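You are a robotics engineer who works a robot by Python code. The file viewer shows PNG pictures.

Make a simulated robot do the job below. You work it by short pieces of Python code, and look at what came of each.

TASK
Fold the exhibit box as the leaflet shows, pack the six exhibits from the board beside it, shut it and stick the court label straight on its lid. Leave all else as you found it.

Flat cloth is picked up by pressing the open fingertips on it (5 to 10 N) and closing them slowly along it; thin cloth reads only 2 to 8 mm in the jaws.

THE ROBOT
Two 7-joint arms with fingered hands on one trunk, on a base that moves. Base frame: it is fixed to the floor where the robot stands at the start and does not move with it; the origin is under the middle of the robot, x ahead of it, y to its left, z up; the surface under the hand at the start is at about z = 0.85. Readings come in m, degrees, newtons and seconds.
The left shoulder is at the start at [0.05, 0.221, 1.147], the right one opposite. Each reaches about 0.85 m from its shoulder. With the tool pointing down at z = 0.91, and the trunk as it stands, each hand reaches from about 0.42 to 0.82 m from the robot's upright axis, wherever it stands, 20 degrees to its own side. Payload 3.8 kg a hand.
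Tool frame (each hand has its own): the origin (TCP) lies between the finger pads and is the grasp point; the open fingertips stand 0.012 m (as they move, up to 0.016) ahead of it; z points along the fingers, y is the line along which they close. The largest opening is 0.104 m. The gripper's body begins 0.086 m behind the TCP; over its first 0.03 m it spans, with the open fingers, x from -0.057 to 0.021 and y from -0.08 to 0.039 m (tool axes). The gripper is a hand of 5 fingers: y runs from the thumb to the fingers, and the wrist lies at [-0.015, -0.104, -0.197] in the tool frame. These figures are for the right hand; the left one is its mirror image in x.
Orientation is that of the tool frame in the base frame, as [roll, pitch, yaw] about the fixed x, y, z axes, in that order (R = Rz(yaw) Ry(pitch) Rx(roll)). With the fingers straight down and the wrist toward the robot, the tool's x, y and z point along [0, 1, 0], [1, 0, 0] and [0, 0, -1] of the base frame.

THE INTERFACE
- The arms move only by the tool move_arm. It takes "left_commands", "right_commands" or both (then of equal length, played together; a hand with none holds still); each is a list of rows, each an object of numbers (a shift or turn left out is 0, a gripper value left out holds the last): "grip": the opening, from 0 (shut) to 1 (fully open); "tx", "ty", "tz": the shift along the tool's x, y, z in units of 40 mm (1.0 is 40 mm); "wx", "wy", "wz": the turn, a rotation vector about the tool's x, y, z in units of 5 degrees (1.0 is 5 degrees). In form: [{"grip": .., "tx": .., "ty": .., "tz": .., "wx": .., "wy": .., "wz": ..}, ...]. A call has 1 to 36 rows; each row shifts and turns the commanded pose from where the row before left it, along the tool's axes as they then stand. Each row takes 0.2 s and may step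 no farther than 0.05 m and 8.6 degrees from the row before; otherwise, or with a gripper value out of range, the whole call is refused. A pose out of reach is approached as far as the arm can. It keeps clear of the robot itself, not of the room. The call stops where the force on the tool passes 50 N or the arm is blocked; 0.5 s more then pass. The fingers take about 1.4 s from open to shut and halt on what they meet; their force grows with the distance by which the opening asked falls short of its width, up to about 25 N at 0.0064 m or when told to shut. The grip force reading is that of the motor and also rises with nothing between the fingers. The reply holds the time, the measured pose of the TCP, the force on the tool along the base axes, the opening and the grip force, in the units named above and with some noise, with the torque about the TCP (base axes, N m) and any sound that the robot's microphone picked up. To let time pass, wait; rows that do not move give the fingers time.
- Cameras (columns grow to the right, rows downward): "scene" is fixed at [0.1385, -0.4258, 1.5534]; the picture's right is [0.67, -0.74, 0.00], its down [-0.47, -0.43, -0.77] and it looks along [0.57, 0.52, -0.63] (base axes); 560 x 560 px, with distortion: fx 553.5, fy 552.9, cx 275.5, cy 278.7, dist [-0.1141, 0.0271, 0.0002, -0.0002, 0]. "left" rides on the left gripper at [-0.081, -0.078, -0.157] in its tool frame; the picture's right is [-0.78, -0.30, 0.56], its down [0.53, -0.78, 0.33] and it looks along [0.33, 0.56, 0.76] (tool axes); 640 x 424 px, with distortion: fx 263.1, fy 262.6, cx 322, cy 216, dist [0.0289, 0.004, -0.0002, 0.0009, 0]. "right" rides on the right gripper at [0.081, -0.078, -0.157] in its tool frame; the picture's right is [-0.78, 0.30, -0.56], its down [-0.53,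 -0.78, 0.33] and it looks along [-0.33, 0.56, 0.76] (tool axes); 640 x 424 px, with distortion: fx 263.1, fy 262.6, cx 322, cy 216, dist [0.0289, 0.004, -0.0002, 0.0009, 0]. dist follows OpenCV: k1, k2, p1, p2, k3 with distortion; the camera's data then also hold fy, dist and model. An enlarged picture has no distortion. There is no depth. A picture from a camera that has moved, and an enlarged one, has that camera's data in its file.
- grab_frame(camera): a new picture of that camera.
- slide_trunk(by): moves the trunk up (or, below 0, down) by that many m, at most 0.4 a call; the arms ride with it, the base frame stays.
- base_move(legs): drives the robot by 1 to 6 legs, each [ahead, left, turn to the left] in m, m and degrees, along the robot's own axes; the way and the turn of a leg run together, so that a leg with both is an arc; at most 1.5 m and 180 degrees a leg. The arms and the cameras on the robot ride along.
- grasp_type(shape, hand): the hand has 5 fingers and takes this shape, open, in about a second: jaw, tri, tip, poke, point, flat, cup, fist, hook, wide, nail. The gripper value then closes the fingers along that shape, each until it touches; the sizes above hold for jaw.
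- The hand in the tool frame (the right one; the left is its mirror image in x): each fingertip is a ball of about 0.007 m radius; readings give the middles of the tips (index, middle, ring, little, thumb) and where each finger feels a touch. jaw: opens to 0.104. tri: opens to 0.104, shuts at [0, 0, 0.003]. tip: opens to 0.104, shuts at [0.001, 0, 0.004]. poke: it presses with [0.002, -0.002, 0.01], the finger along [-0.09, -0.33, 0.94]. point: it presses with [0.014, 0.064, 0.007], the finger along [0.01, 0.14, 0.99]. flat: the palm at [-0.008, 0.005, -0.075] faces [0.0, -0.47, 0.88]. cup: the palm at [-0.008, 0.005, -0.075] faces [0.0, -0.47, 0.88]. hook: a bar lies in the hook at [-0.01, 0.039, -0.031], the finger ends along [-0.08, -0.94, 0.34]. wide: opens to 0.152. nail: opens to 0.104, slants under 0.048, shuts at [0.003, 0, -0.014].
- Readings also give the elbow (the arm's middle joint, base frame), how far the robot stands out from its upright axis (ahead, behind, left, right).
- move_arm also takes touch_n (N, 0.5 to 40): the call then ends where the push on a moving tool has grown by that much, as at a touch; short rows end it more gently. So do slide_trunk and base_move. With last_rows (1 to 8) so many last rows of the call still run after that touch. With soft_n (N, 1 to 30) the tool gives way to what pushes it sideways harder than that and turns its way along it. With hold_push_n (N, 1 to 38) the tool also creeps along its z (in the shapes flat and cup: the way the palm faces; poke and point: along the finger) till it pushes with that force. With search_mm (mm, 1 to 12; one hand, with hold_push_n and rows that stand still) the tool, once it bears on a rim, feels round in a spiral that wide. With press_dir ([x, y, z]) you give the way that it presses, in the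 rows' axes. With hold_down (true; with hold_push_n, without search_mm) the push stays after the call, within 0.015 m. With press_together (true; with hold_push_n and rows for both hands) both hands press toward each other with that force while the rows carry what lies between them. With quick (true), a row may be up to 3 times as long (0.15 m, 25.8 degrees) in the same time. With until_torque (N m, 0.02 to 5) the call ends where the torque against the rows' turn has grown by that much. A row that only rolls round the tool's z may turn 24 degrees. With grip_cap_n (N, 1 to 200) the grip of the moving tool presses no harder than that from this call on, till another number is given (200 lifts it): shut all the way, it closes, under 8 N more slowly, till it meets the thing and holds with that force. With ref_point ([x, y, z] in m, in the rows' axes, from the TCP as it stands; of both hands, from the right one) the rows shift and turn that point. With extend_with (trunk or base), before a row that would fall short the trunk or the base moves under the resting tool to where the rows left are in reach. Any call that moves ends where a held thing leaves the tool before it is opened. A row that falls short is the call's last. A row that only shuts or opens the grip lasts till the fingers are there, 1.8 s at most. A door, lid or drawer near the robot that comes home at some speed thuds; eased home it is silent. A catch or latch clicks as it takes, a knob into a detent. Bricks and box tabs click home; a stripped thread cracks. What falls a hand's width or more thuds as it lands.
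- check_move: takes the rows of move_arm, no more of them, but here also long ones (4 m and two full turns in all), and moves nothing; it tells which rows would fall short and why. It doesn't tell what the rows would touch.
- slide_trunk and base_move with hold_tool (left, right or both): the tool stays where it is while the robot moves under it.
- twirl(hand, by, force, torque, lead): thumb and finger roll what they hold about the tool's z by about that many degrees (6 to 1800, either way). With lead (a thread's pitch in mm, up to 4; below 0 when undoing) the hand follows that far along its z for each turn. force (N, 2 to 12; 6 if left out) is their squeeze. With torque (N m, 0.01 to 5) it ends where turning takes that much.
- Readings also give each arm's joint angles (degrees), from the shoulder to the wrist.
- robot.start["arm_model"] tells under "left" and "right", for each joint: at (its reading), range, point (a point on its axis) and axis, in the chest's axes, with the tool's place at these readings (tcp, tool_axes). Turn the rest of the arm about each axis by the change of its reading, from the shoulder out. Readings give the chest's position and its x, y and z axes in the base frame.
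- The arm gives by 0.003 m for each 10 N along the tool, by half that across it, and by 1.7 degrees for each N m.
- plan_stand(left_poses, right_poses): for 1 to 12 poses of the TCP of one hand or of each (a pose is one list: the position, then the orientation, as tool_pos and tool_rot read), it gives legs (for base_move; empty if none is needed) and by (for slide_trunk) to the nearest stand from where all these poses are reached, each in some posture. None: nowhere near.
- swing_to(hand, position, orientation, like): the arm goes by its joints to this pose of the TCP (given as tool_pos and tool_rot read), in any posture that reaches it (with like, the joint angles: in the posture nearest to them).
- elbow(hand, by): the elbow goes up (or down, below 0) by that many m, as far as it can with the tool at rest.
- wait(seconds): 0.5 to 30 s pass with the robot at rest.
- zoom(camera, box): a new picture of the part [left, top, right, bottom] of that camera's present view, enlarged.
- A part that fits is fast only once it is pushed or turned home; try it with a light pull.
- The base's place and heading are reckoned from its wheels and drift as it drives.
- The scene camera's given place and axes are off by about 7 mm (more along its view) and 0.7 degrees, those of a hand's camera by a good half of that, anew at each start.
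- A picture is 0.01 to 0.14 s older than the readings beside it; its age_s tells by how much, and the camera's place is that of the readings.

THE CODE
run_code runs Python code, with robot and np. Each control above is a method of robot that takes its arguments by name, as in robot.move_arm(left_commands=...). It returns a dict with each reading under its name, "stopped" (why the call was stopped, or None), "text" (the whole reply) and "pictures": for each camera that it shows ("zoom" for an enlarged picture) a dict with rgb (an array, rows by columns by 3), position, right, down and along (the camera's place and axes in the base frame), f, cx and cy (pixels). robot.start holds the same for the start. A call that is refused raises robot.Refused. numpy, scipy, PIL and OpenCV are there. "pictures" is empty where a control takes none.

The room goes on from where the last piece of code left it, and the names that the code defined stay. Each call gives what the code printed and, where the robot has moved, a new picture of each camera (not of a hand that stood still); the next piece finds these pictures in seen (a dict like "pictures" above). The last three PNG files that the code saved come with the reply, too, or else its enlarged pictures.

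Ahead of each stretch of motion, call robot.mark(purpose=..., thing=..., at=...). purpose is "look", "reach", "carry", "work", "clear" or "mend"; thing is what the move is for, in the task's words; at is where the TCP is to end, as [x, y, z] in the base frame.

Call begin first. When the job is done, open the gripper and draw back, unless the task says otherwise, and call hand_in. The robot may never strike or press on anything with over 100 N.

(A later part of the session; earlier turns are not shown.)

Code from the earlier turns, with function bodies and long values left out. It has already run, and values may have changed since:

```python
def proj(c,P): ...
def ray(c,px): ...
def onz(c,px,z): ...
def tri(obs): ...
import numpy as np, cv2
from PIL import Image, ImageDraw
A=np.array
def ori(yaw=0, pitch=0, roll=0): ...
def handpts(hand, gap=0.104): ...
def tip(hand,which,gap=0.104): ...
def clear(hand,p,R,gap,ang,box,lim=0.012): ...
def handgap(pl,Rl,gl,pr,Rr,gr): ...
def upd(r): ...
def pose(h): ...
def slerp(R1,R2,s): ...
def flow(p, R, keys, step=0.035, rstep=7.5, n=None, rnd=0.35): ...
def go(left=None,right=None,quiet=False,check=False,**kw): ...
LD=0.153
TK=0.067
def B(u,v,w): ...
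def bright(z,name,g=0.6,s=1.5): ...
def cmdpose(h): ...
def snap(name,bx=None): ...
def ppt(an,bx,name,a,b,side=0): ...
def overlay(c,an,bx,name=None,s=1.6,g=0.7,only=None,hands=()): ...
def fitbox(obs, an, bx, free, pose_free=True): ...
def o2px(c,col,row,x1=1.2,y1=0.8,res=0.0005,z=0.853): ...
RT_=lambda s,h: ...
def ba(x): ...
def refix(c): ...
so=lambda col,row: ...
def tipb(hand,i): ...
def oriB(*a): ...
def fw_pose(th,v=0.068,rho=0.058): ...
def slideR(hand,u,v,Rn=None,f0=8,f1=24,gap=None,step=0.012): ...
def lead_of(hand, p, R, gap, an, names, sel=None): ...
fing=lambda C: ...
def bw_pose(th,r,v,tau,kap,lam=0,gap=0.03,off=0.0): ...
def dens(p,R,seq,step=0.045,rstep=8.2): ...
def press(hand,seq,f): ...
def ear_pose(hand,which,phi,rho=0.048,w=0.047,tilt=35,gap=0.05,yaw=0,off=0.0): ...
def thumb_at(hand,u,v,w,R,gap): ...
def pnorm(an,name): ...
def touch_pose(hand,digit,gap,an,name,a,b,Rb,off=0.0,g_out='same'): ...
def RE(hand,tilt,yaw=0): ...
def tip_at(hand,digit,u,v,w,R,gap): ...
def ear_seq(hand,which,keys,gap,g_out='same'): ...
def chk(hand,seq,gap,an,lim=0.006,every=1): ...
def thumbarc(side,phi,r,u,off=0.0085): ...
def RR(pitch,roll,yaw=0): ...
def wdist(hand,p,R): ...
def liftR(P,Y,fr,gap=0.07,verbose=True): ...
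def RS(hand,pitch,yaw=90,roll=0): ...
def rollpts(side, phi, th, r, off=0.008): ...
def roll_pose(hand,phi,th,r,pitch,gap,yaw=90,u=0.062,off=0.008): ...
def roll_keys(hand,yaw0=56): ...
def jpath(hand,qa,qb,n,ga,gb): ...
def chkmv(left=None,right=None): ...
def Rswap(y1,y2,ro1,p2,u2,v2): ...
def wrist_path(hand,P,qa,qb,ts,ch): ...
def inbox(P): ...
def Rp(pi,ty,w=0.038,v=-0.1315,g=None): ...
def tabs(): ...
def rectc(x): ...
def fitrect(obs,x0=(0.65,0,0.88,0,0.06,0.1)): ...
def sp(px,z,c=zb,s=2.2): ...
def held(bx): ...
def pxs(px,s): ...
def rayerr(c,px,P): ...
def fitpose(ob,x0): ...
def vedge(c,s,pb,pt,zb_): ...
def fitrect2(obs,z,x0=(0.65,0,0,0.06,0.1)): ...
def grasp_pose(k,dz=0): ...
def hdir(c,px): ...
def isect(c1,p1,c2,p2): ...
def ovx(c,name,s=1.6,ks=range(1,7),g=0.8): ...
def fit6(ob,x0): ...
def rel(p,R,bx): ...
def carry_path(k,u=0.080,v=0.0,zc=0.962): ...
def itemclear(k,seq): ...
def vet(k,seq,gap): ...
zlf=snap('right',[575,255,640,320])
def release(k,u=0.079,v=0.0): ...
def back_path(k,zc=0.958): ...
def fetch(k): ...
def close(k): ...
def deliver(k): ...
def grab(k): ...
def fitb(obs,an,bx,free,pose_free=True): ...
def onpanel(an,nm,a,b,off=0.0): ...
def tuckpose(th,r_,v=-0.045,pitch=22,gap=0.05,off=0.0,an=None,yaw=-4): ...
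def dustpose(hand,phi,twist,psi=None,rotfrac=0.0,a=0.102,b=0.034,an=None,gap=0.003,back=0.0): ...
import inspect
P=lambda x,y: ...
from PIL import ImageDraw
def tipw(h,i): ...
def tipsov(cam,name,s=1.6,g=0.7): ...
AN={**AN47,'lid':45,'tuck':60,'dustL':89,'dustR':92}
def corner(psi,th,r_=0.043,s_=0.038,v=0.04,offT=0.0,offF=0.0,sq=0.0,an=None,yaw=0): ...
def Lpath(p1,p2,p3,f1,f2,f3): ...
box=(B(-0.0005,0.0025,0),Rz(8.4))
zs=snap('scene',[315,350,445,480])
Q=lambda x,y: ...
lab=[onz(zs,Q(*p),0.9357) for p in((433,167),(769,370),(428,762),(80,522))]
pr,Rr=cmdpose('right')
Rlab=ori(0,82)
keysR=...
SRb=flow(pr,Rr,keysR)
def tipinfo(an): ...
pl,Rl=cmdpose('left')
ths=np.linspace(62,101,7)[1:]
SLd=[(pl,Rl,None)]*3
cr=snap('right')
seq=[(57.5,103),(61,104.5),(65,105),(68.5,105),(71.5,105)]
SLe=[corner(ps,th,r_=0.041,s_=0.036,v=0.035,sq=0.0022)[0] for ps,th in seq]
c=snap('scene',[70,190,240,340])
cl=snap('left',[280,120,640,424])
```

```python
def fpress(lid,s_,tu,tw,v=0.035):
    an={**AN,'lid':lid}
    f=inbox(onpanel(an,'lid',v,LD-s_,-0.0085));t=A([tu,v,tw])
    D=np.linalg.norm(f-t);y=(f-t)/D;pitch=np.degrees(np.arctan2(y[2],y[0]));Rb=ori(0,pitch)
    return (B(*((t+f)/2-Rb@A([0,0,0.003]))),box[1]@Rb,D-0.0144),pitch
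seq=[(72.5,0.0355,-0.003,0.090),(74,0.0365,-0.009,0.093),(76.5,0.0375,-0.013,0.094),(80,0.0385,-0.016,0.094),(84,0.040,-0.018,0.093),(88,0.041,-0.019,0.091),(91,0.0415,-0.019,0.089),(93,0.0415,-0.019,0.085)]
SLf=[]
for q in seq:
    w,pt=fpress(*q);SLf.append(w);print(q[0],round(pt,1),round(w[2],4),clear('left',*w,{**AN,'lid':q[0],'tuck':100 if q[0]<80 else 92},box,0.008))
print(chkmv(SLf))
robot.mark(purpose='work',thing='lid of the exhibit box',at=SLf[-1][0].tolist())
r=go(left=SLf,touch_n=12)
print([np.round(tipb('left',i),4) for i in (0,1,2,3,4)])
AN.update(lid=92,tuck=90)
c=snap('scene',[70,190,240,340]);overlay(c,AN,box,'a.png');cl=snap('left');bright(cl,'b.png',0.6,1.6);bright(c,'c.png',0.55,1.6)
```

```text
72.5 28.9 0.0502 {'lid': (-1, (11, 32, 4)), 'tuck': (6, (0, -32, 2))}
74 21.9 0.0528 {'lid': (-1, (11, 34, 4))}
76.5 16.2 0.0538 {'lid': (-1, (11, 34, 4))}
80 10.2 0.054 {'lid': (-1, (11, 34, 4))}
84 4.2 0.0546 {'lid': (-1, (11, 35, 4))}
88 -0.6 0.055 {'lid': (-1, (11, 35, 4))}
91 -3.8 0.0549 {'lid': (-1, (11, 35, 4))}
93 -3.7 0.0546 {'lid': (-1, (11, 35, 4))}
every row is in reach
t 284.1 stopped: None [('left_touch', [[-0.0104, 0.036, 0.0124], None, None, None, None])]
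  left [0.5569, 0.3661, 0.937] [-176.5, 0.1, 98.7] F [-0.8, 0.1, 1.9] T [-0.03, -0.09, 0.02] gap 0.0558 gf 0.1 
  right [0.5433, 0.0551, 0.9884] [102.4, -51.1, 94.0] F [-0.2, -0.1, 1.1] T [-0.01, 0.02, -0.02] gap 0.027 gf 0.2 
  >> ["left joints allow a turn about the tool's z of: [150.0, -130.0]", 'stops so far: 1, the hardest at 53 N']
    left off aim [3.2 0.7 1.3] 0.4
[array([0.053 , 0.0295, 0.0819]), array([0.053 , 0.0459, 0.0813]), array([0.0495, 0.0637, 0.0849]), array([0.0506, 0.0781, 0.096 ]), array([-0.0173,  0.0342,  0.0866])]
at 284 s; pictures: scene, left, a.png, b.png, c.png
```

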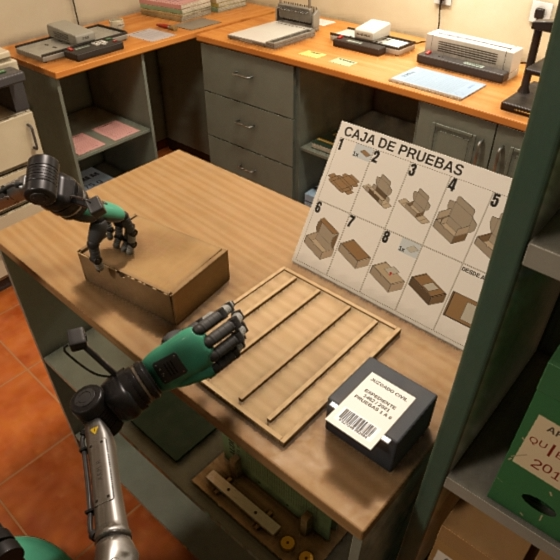

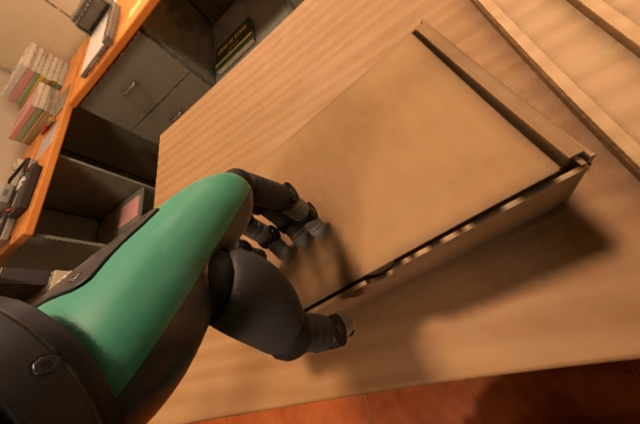

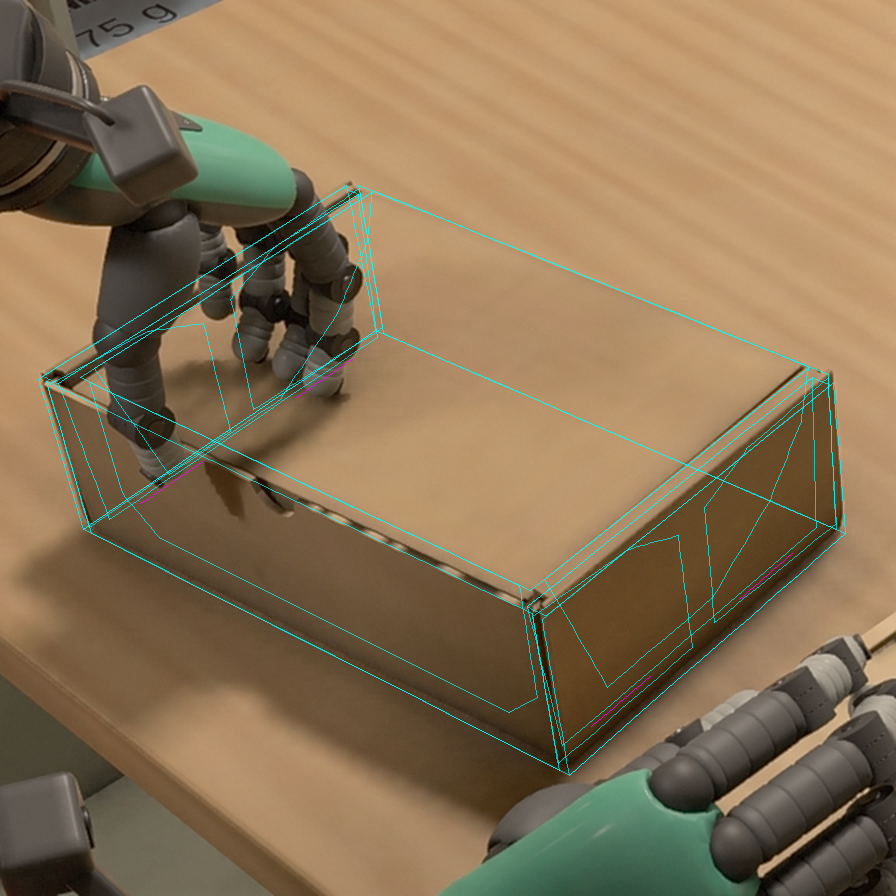

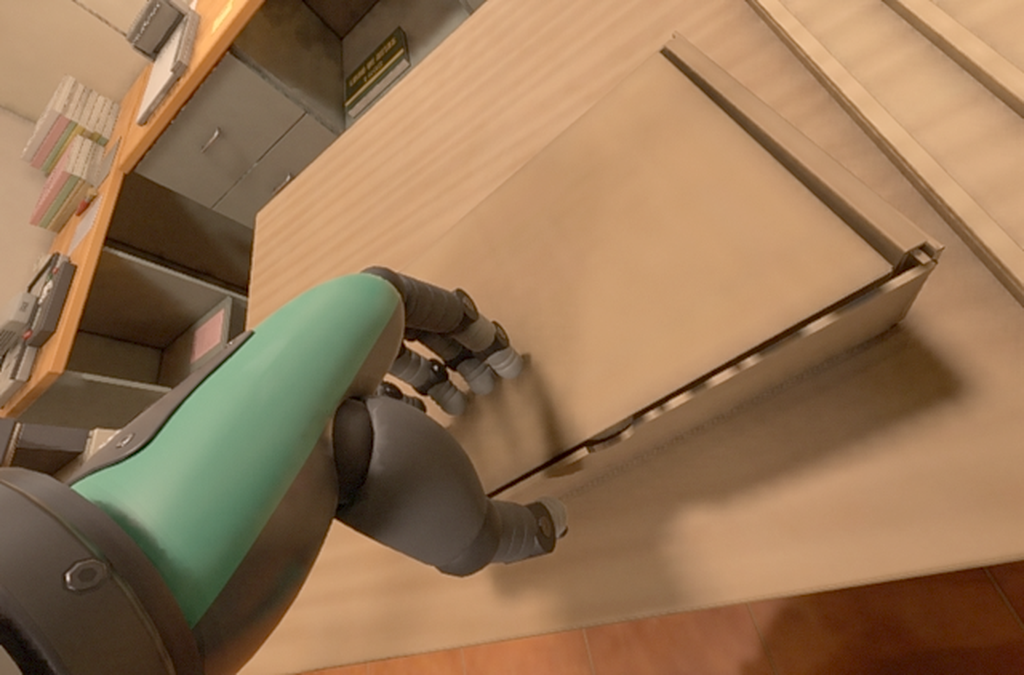

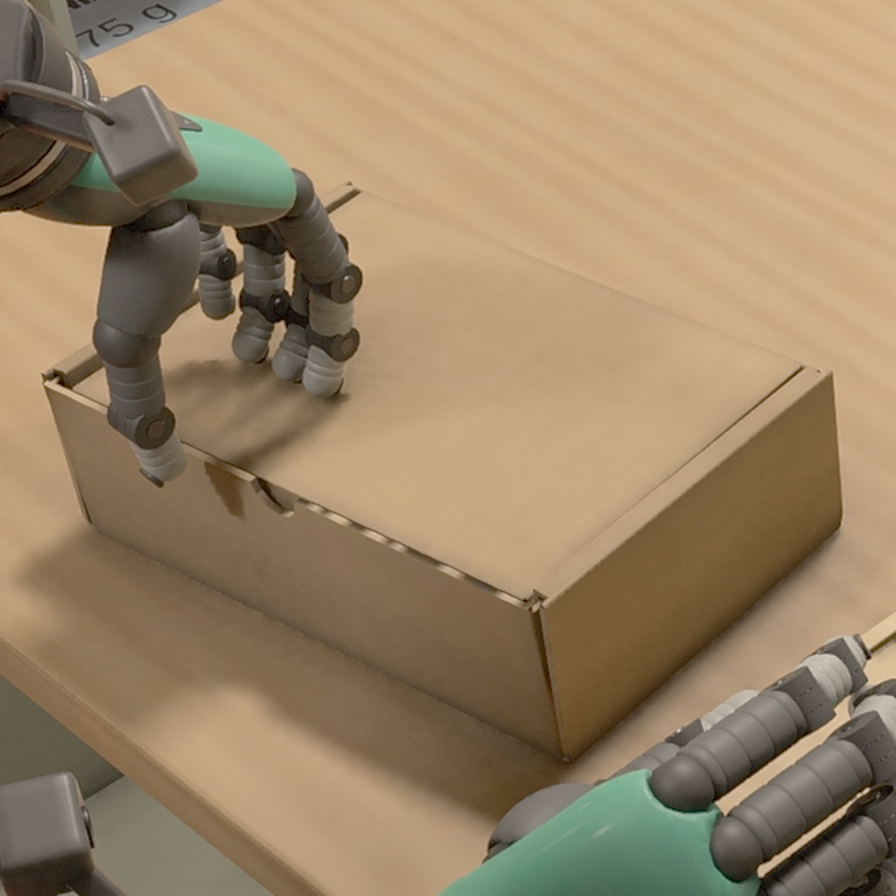

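```python
import cv2
# leaflet top view: back-left, back-right, front-right, front-left -> (u,v) outer corners
src=np.float32([(511,524),(688,308),(841,473),(671,694)]);dst=np.float32([(0.1605,0.1265),(0.1605,-0.1265),(-0.0015,-0.1265),(-0.0015,0.1265)])
Hm=cv2.getPerspectiveTransform(src,dst)
Lq=cv2.perspectiveTransform(np.float32([[(611,454),(664,388),(775,507),(723,574)]]),Hm)[0]
print(np.round(Lq,4),Lq.mean(0))
src=np.float32([(409,355),(703,194),(875,399),(607,556)])
print(zlf['rgb'].shape)
bright(zlf,'a.png',0.8,1.6)
z8=snap('right',[245,235,345,305]);bright(z8,'b.png',0.7,1.6)
z9=snap('scene',[355,225,480,330]);bright(z9,'c.png',0.8,1.8)
```

```text
[[ 0.1372  0.0184]
 [ 0.1375 -0.0587]
 [ 0.0215 -0.0589]
 [ 0.0214  0.0185]] [ 0.0794 -0.0202]
(422, 640, 3)
at 284 s; pictures: a.png, b.png, c.png
```

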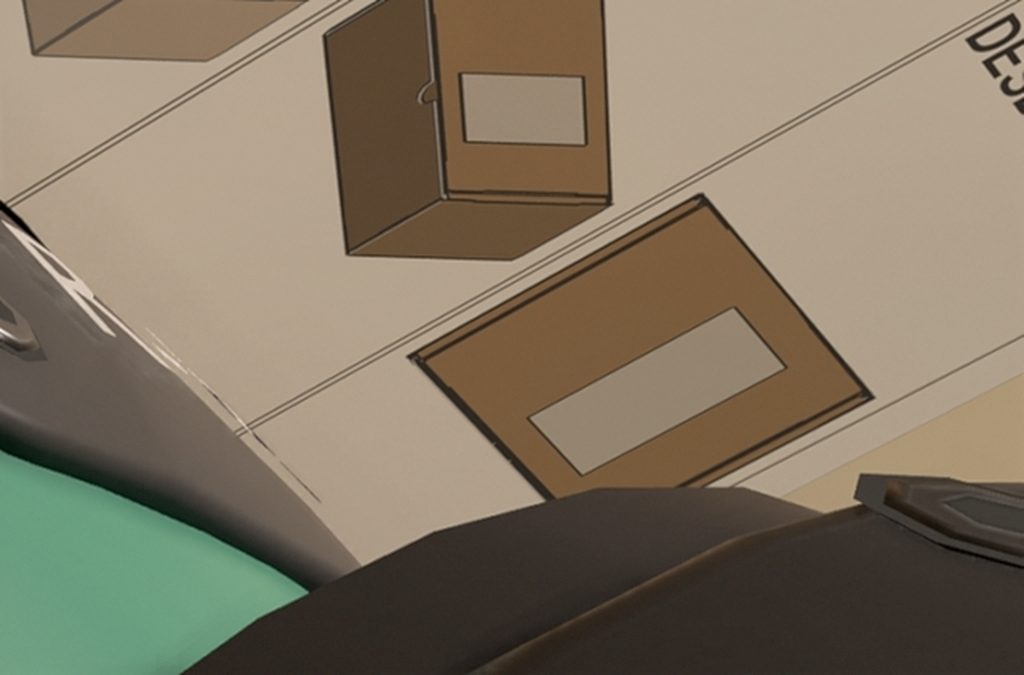

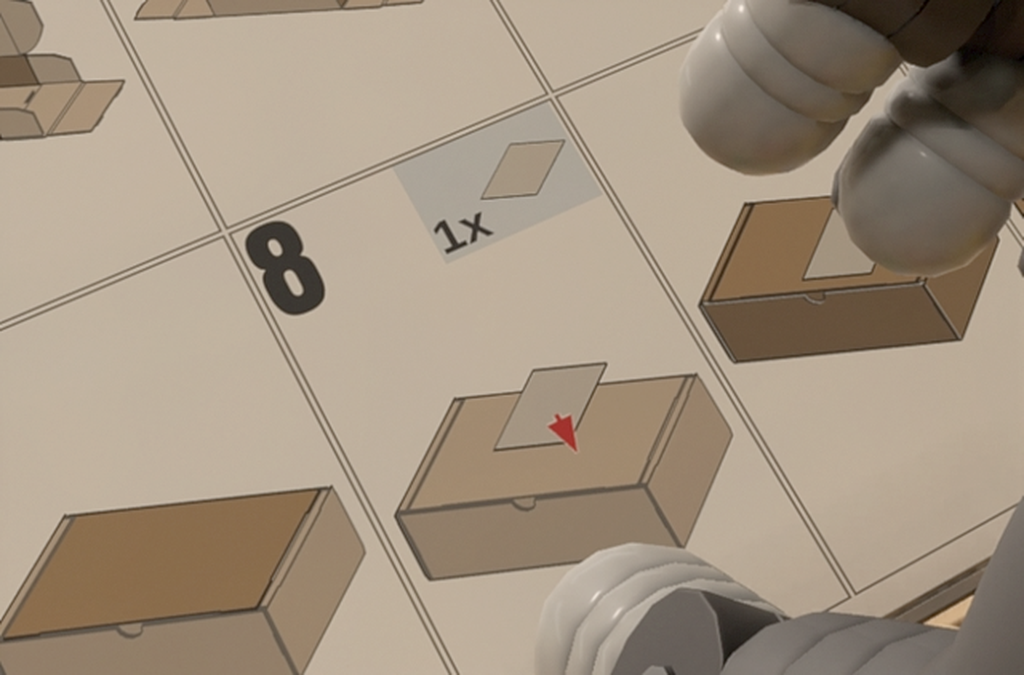

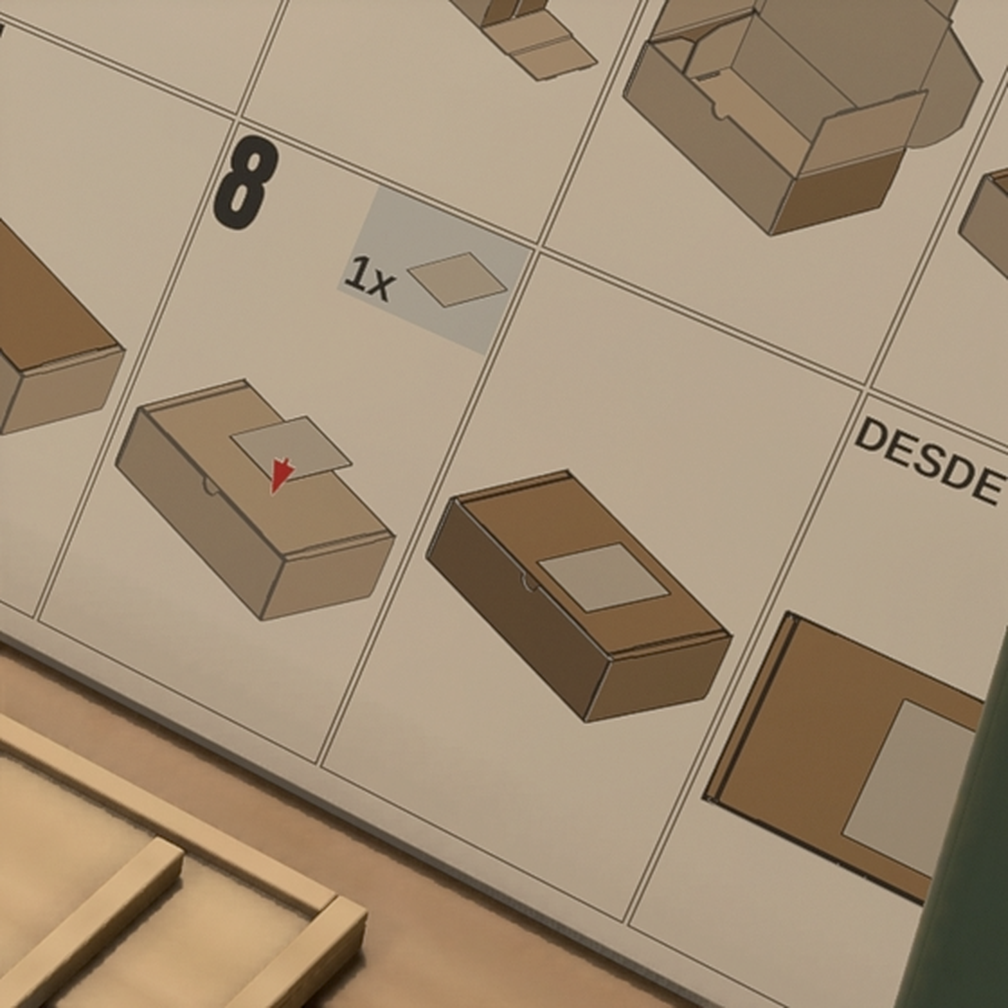

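```python
LABZ=0.9357;labc=A([0.5851,-0.1922,LABZ]);LL,LWd=0.111,0.0742
Rlab=ori(0,82)
grasp=A([0.5296+0.009,-0.1922,LABZ])-Rlab@A([0,0,0.003])
pr,Rr=cmdpose('right');pl,Rl=cmdpose('left')
pre=grasp+A([-0.035,0,0.002])
keysR=[(A([0.505,-0.08,0.965]),slerp(Rr,Rlab,0.65),0.03),(pre+A([-0.003,0.012,0.002]),Rlab,0.03),(pre,Rlab,0.03)]
SRc=flow(pr,Rr,keysR)
hp=handpts('right',0.03)
for w in SRc:
    Pw=w[0]+(A(hp)[:,:3]@w[1].T) if not isinstance(hp,tuple) else None
    print(np.round(w[0],3),round(wdist('right',w[0],w[1]),3), None if Pw is None else np.round((Pw[:,2]-A(hp)[:,3])[Pw[:,0]+A(hp)[:,3]>0.46].min(),3))
RbL=ori(-35,8)
wait_p=B(*(A([0.122,0.045,0.122])-RbL@tip('left','middle',0.03)))
keysL=[(pl+A([0.002,0,0.022]),Rl,None),(wait_p,box[1]@RbL,0.03)]
SLg=flow(pl,Rl,keysL)
for w in SLg: print(np.round(inbox(w[0]),3),round(wdist('left',w[0],w[1]),3))
print(chkmv(SLg,SRc+[(grasp,Rlab,0.03)]))
```

```text
[0.535 0.026 0.983] 0.381 0.956
[ 0.527 -0.004  0.978] 0.381 0.949
[ 0.518 -0.033  0.973] 0.384 0.943
[ 0.51  -0.063  0.968] 0.39 0.937
[ 0.505 -0.094  0.961] 0.402 0.929
[ 0.502 -0.126  0.953] 0.419 0.92
[ 0.499 -0.159  0.945] 0.44 0.912
[ 0.501 -0.192  0.938] 0.463 0.904
[0.026 0.036 0.11 ] 0.467
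[0.04  0.038 0.112] 0.471
[0.054 0.041 0.115] 0.478
[0.069 0.044 0.118] 0.487
[0.083 0.046 0.12 ] 0.498
[0.097 0.049 0.123] 0.512
every row is in reach
at 284 s; pictures: scene
```

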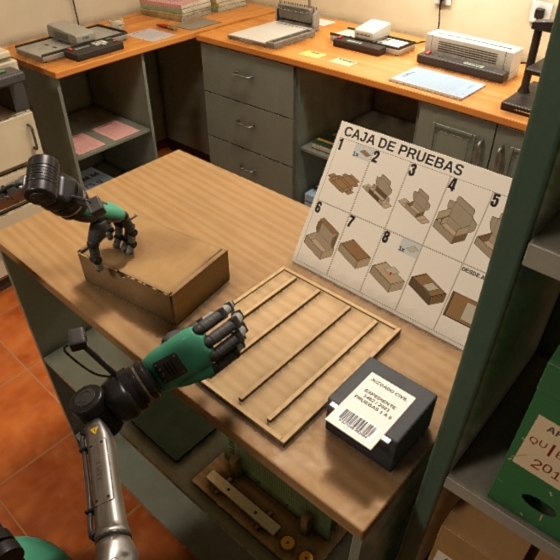

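```python
robot.mark(purpose='reach',thing='court label',at=pre.tolist())
r=go(left=SLg,right=SRc)
c=snap('scene',[70,190,240,340]);bright(c,'a.png',0.55,1.6);cr=snap('right');tipsov(cr,'b.png');zs=snap('scene',[285,350,445,510]);tipsov(zs,'c.png')
```

```text
t 286.4 stopped: None []
  left [0.631, 0.3899, 0.9718] [172.5, 0.3, 63.5] F [-0.1, 0.7, 0.3] T [-0.02, -0.02, -0.01] gap 0.0302 gf 0.0 
  right [0.4999, -0.1916, 0.9416] [98.1, -0.1, 89.9] F [0.7, 0.4, -0.5] T [0.01, 0.05, 0.01] gap 0.027 gf 0.1 
  >> ["left joints allow a turn about the tool's z of: [90.0, -150.0]", "right joints allow a turn about the tool's z of: [20.0, -210.0]", 'stops so far: 1, the hardest at 53 N']
    left off aim [-1.3 -1.2 -1.1] 0.6
    right off aim [-0.7  0.6  3.5] 0.2
at 286 s; pictures: scene, right, left, a.png, b.png, c.png
```

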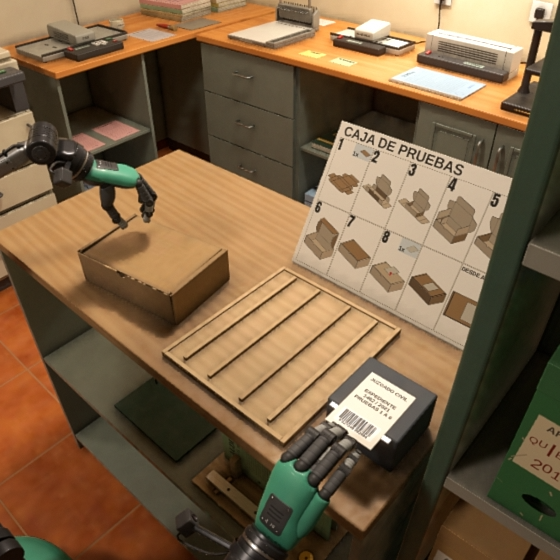

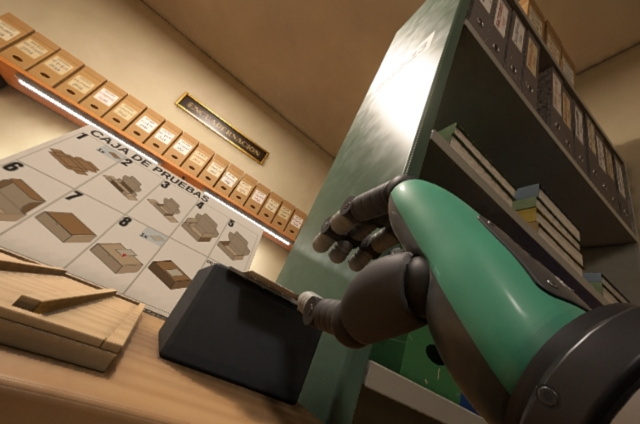

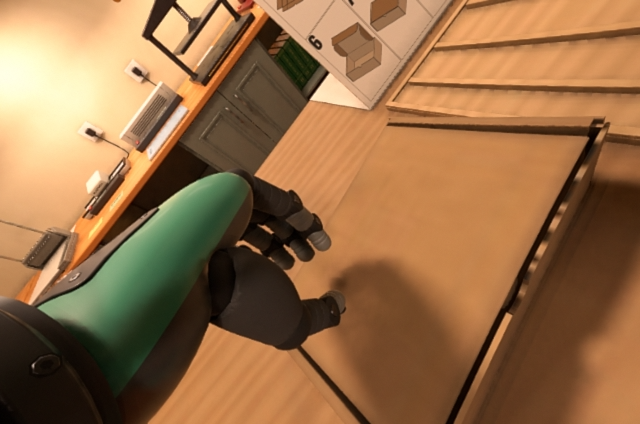

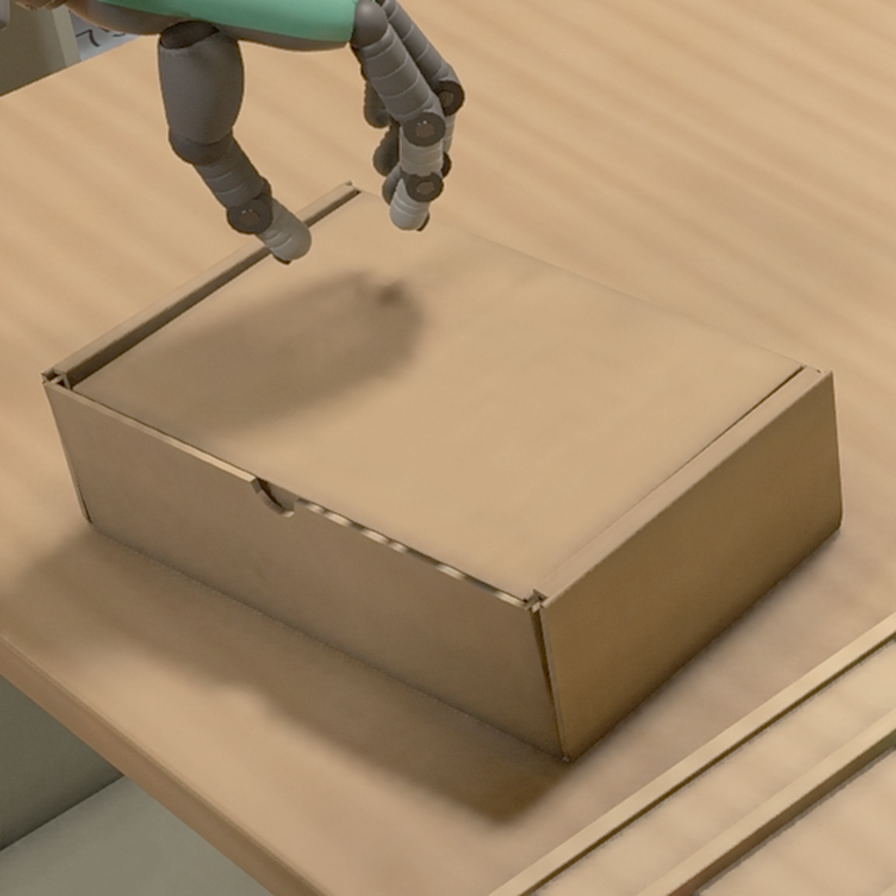

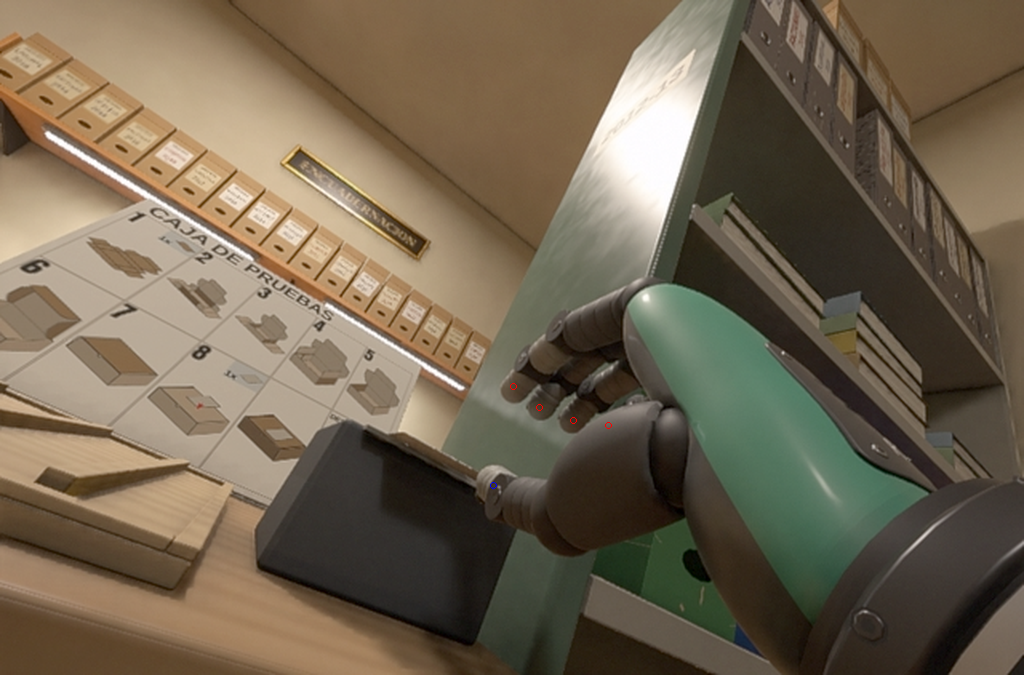

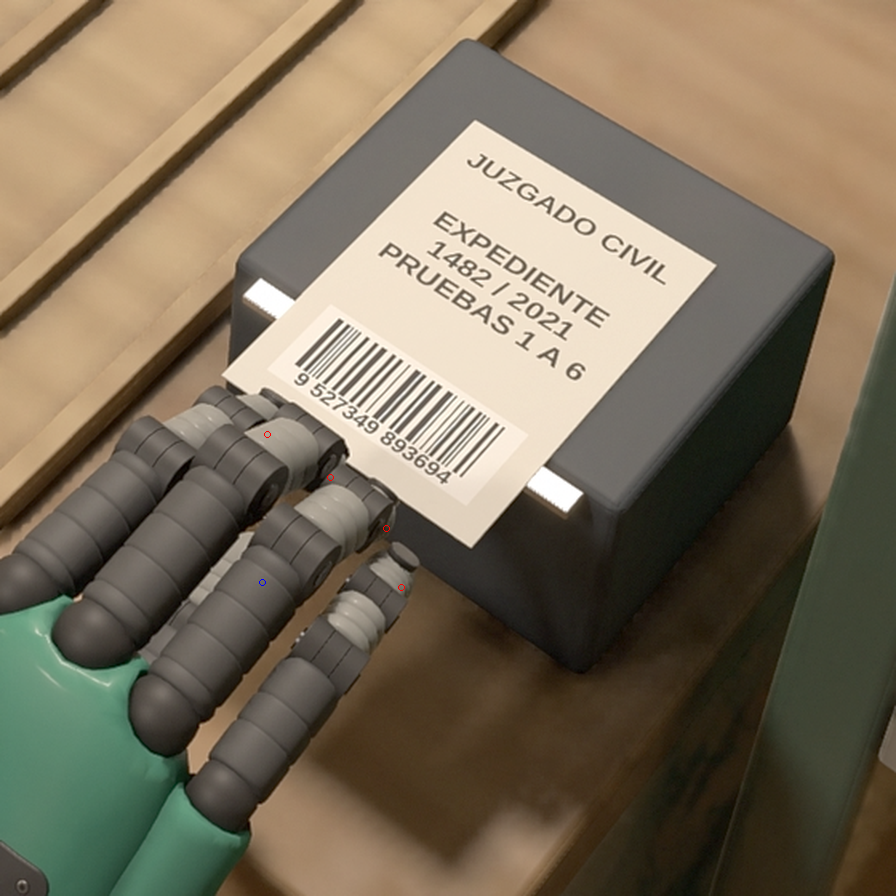

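```python
zr=snap('right',[200,245,330,331]);bright(zr,'a.png',0.5,1.6)
def mark_pts(cam,pts,name,s=1.6,g=0.5):
    im=Image.fromarray((255*(cam['rgb']/255.)**g).astype(np.uint8));im=im.resize((int(im.width*s),int(im.height*s)),Image.LANCZOS);d=ImageDraw.Draw(im)
    for p in pts:
        q=(A(proj(cam,A(p))).ravel()+0.5)*s;d.ellipse([q[0]-3,q[1]-3,q[0]+3,q[1]+3],outline=(255,0,0))
    im.save(name)
mark_pts(zr,lab+[A([0.5523,-0.1438,0.935]),tipw('right',4)],'a.png')
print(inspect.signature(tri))
```

```text
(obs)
at 286 s; pictures: a.png
```

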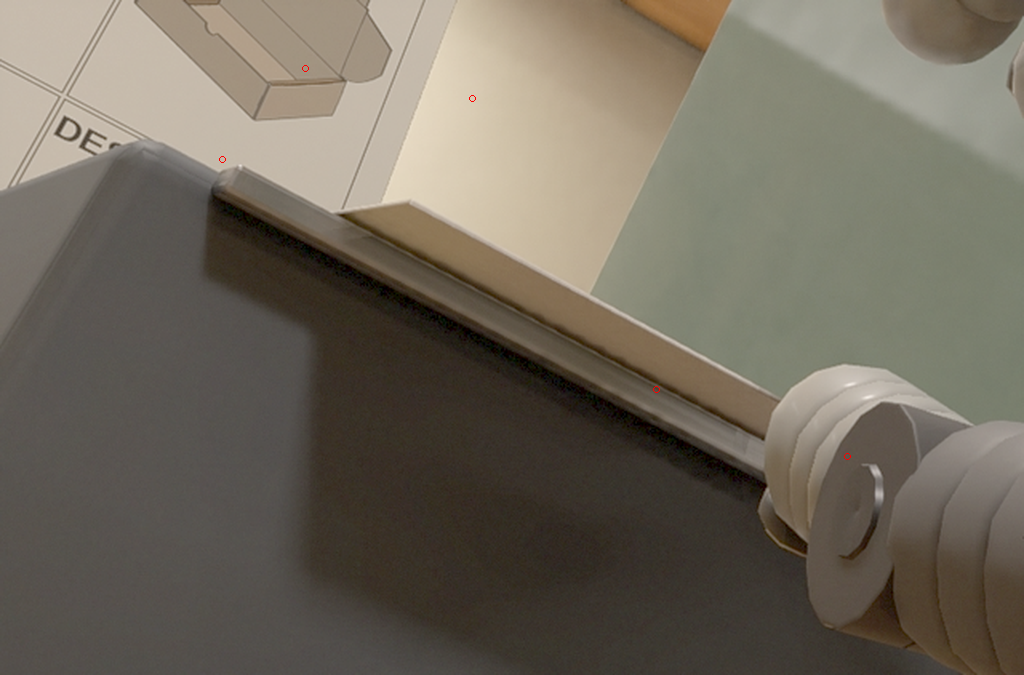

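```python
print(tri([(zr,P(410,201)),(zs,P(222,374))]))
print(tri([(zr,P(240,166)),(zs,P(243,295))]))
print(tri([(zr,P(342,211)),(zs,P(281,319))]))
for z_ in (0.9357,0.930,0.927,0.924):
    l2=[onz(zs,P(*p),z_) for p in((474,121),(716,265),(472,548),(222,374))]
    print(z_,np.round(l2,4).tolist(),[round(float(np.linalg.norm(l2[i]-l2[(i+1)%4])),4) for i in range(4)])
```

```text
(array([ 0.5345, -0.1537,  0.9264]), [0.0023799116886808577, 0.002379911688680949])
(array([ 0.5585, -0.142 ,  0.9253]), [0.002331827979262259, 0.0023318279792622246])
(array([ 0.5585, -0.1539,  0.926 ]), [0.0020103626037153467, 0.0020103626037153766])
0.9357 [[0.6399, -0.1548, 0.9357], [0.6407, -0.2288, 0.9357], [0.5299, -0.2295, 0.9357], [0.5298, -0.1551, 0.9357]] [0.074, 0.1108, 0.0744, 0.1101]
0.93 [[0.6445, -0.1524, 0.93], [0.6452, -0.227, 0.93], [0.5334, -0.2278, 0.93], [0.5333, -0.1527, 0.93]] [0.0747, 0.1118, 0.0751, 0.1112]
0.927 [[0.6469, -0.1511, 0.927], [0.6476, -0.2261, 0.927], [0.5353, -0.2269, 0.927], [0.5352, -0.1514, 0.927]] [0.075, 0.1124, 0.0755, 0.1117]
0.924 [[0.6493, -0.1498, 0.924], [0.65, -0.2252, 0.924], [0.5371, -0.226, 0.924], [0.5371, -0.1501, 0.924]] [0.0754, 0.1129, 0.0759, 0.1122]
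at 286 s; pictures: none, as the robot has not moved
```

```python
LL,LWd=0.1122,0.075
grasp=A([0.5445,-0.193,0.9268])-Rlab@A([0,0,0.003])
pr,Rr=cmdpose('right')
SRd=[(A([0.511,-0.1923,0.932]),Rlab,0.024),(A([0.526,-0.193,grasp[2]+0.0005]),Rlab,0.02),(grasp+A([-0.004,0,0]),Rlab,0.016),(grasp,Rlab,0.016)]
print(chkmv(right=SRd))
robot.mark(purpose='reach',thing='court label',at=grasp.tolist())
r=go(right=SRd)
zr=snap('right',[230,200,400,312]);tipsov(zr,'a.png',1.6,0.5);zs=snap('scene',[285,350,445,510]);tipsov(zs,'b.png')
```

```text
every row is in reach
t 287.9 stopped: None []
  left [0.6309, 0.3897, 0.9719] [172.5, 0.3, 63.5] F [0.1, 1.1, 0.2] T [0.0, 0.01, -0.02] gap 0.0302 gf 0.0 
  right [0.5415, -0.1913, 0.9248] [97.9, 0.2, 89.9] F [-0.2, -0.9, 0.0] T [-0.02, 0.03, 0.02] gap 0.0156 gf 0.1 
  >> ["right joints allow a turn about the tool's z of: [20.0, -220.0]", 'stops so far: 1, the hardest at 53 N']
    right off aim [-0.   1.7 -2.4] 0.2
at 288 s; pictures: scene, right, a.png, b.png
```

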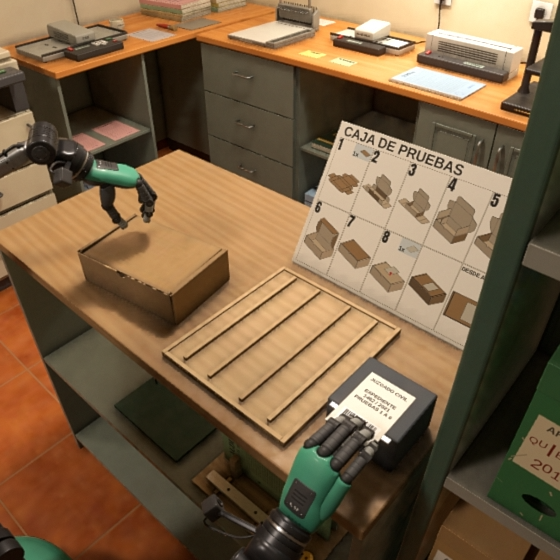

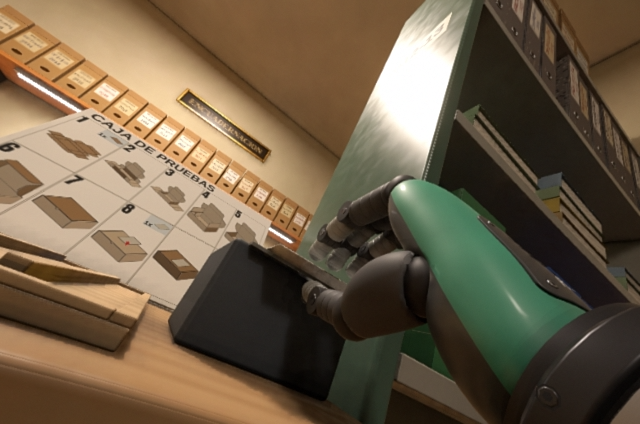

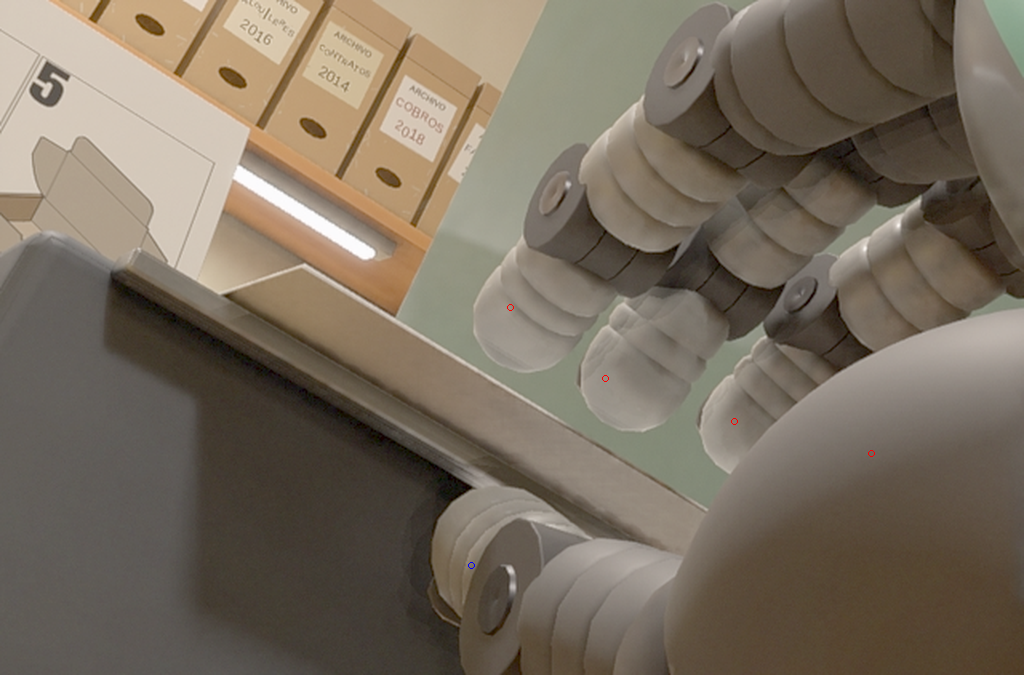

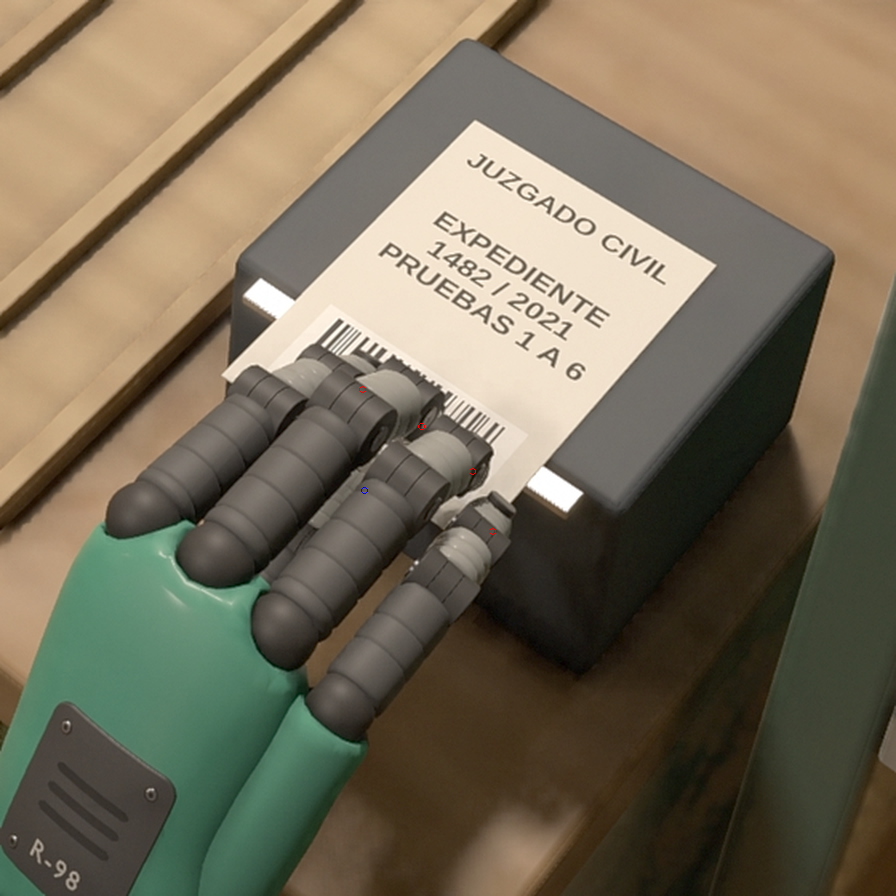

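```python
def onx(cam,px,x):
    o=A(cam['position']);d=A(ray(cam,px)) if not isinstance(ray(cam,px),tuple) else A(ray(cam,px)[1]);return o+d*(x-o[0])/d[0]
print(np.round(onx(zr,P(304,265),0.5345),4),np.round(onx(zr,P(222,294),0.5585),4))
pr,Rr=cmdpose('right');print(np.round(pr,4))
g2=A([0.5415,-0.1917,0.9268])
robot.mark(purpose='reach',thing='court label',at=g2.tolist())
r=go(right=[(g2,Rlab,0.010),(g2,Rlab,0.0)],grip_cap_n=10)
zr=snap('right',[230,200,400,312]);tipsov(zr,'a.png',1.6,0.5);zs=snap('scene',[285,350,445,510]);tipsov(zs,'b.png')
```

```text
[ 0.5345 -0.1555  0.9265] [ 0.5585 -0.1551  0.9257]
[ 0.5415 -0.1913  0.9248]
t 289.2 stopped: None [('right_touch', [[0.0059, 0.0002, 0.0036], [-0.0107, -0.0002, 0.004], [-0.0276, -0.0012, 0.0015], None, [-0.0001, -0.001, 0.001]])]
  left [0.631, 0.3897, 0.9718] [172.5, 0.3, 63.5] F [0.4, -0.3, -0.2] T [0.0, -0.01, -0.02] gap 0.0302 gf 0.0 
  right [0.5411, -0.1915, 0.9271] [98.2, -0.1, 90.1] F [-0.2, -0.5, 2.2] T [-0.04, -0.06, -0.04] gap 0.0007 gf 10.4 
  >> ["right joints allow a turn about the tool's z of: [20.0, -220.0]", 'stops so far: 1, the hardest at 53 N']
    right off aim [-0.4  0.2  0.3] 0.2
at 289 s; pictures: scene, right, a.png, b.png
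```

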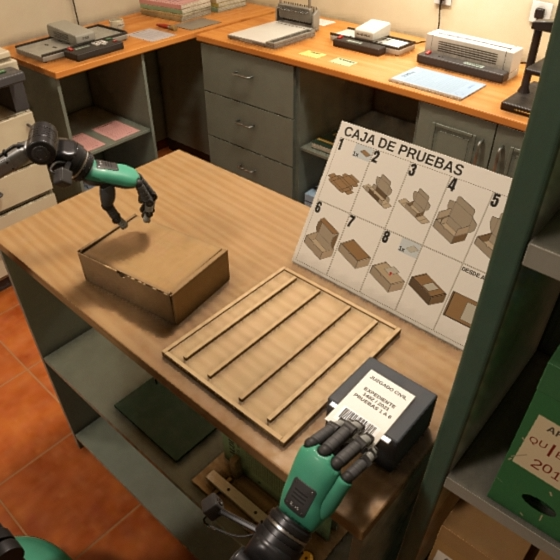

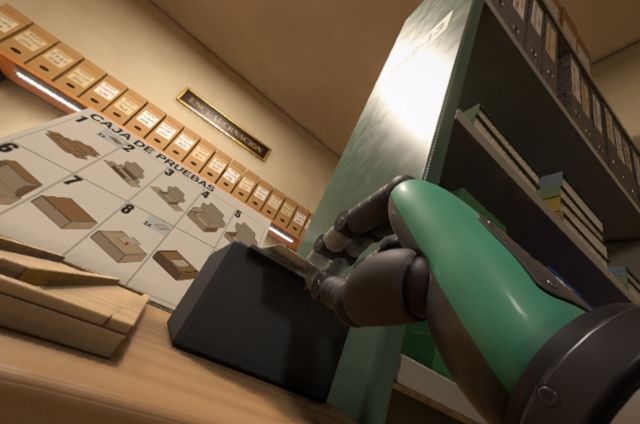

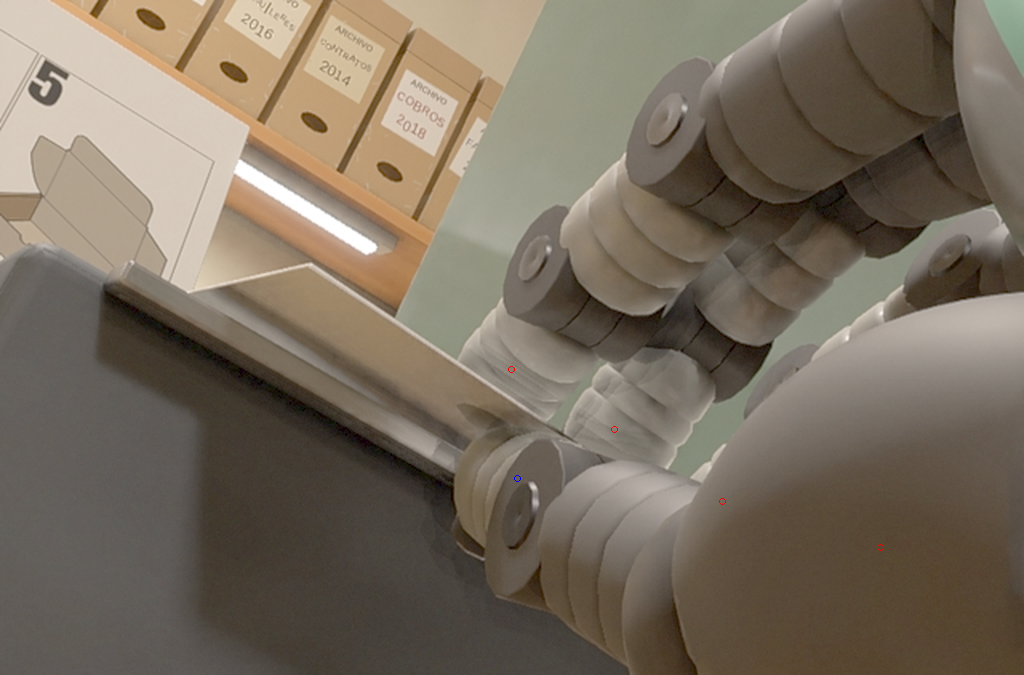

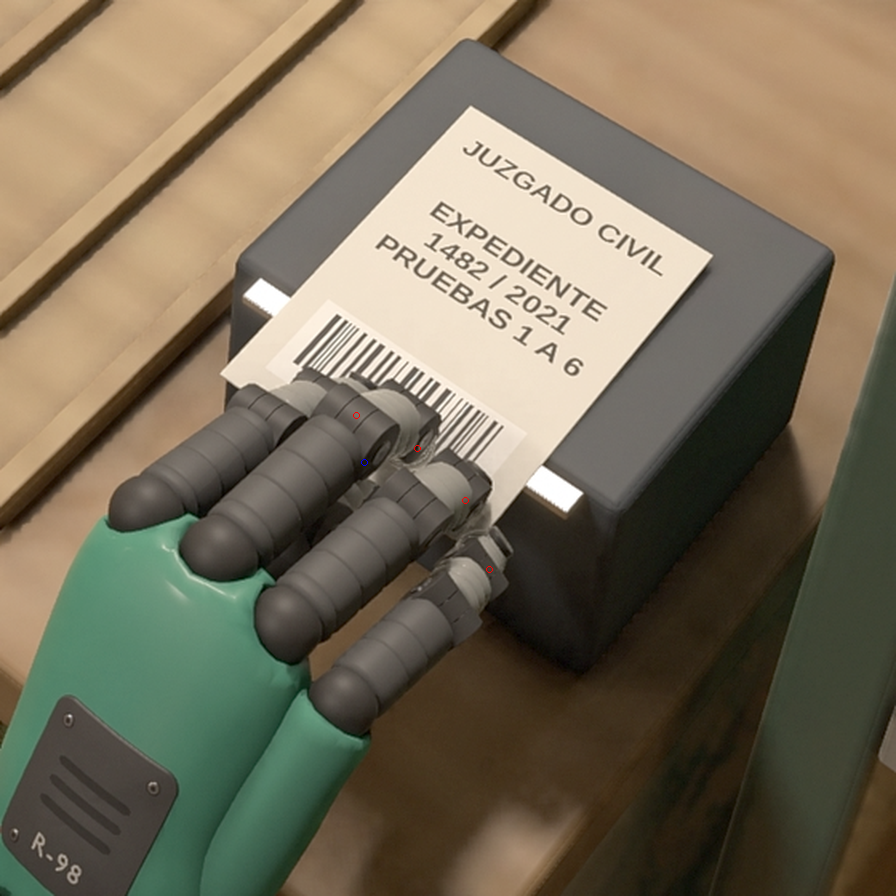

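```python
pr,Rr=cmdpose('right');pl,Rl=pose('left')
Rh=box[1]@ori(0,65)
hov=B(0.031,-0.020,0.118)
keysR=[(pr+A([-0.006,0.002,0.028]),Rr,None),(A([0.545,-0.09,0.985]),slerp(Rr,Rh,0.3),None),(hov+A([0,-0.10,0.018]),Rh,None),(hov+A([0,-0.02,0.003]),Rh,None),(hov,Rh,None)]
SRe=flow(pr,Rr,keysR)
SRe=[(pr+A([-0.001,0,0.008]),Rr,None)]+SRe
for w in SRe: print(np.round(w[0],3),round(wdist('right',w[0],w[1]),3),clear('right',w[0],w[1],0.001,AN,box,0.02),round(handgap(pl,Rl,0.03,w[0],w[1],0.001),3))
print(clear('right',B(0.031,-0.02,0.100),Rh,0.012,AN,box,0.02))
print(chkmv(right=SRe))
```

```text
[ 0.54  -0.192  0.935] 0.489 {} 0.504
[ 0.536 -0.184  0.956] 0.469 {} 0.49
[ 0.539 -0.153  0.966] 0.448 {} 0.458
[ 0.542 -0.12   0.976] 0.429 {} 0.427
[ 0.545 -0.088  0.983] 0.413 {} 0.396
[ 0.549 -0.055  0.985] 0.401 {} 0.366
[ 0.552 -0.021  0.985] 0.394 {} 0.338
[0.556 0.012 0.985] 0.389 {} 0.31
[0.559 0.046 0.985] 0.387 {} 0.282
[0.563 0.08  0.986] 0.388 {} 0.255
[0.566 0.113 0.986] 0.391 {} 0.228
[0.57  0.147 0.986] 0.396 {} 0.196
[0.573 0.18  0.986] 0.405 {} 0.166
[0.576 0.214 0.985] 0.416 {} 0.136
[0.577 0.247 0.98 ] 0.431 {} 0.111
[0.577 0.28  0.973] 0.448 {} 0.091
[0.577 0.313 0.968] 0.467 {} 0.07
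{'front': (8, (0, -19, -20)), 'lid': (5, (0, -13, 2)), 'tuck': (7, (0, -18, -14))}
every row is in reach
at 289 s; pictures: scene
```

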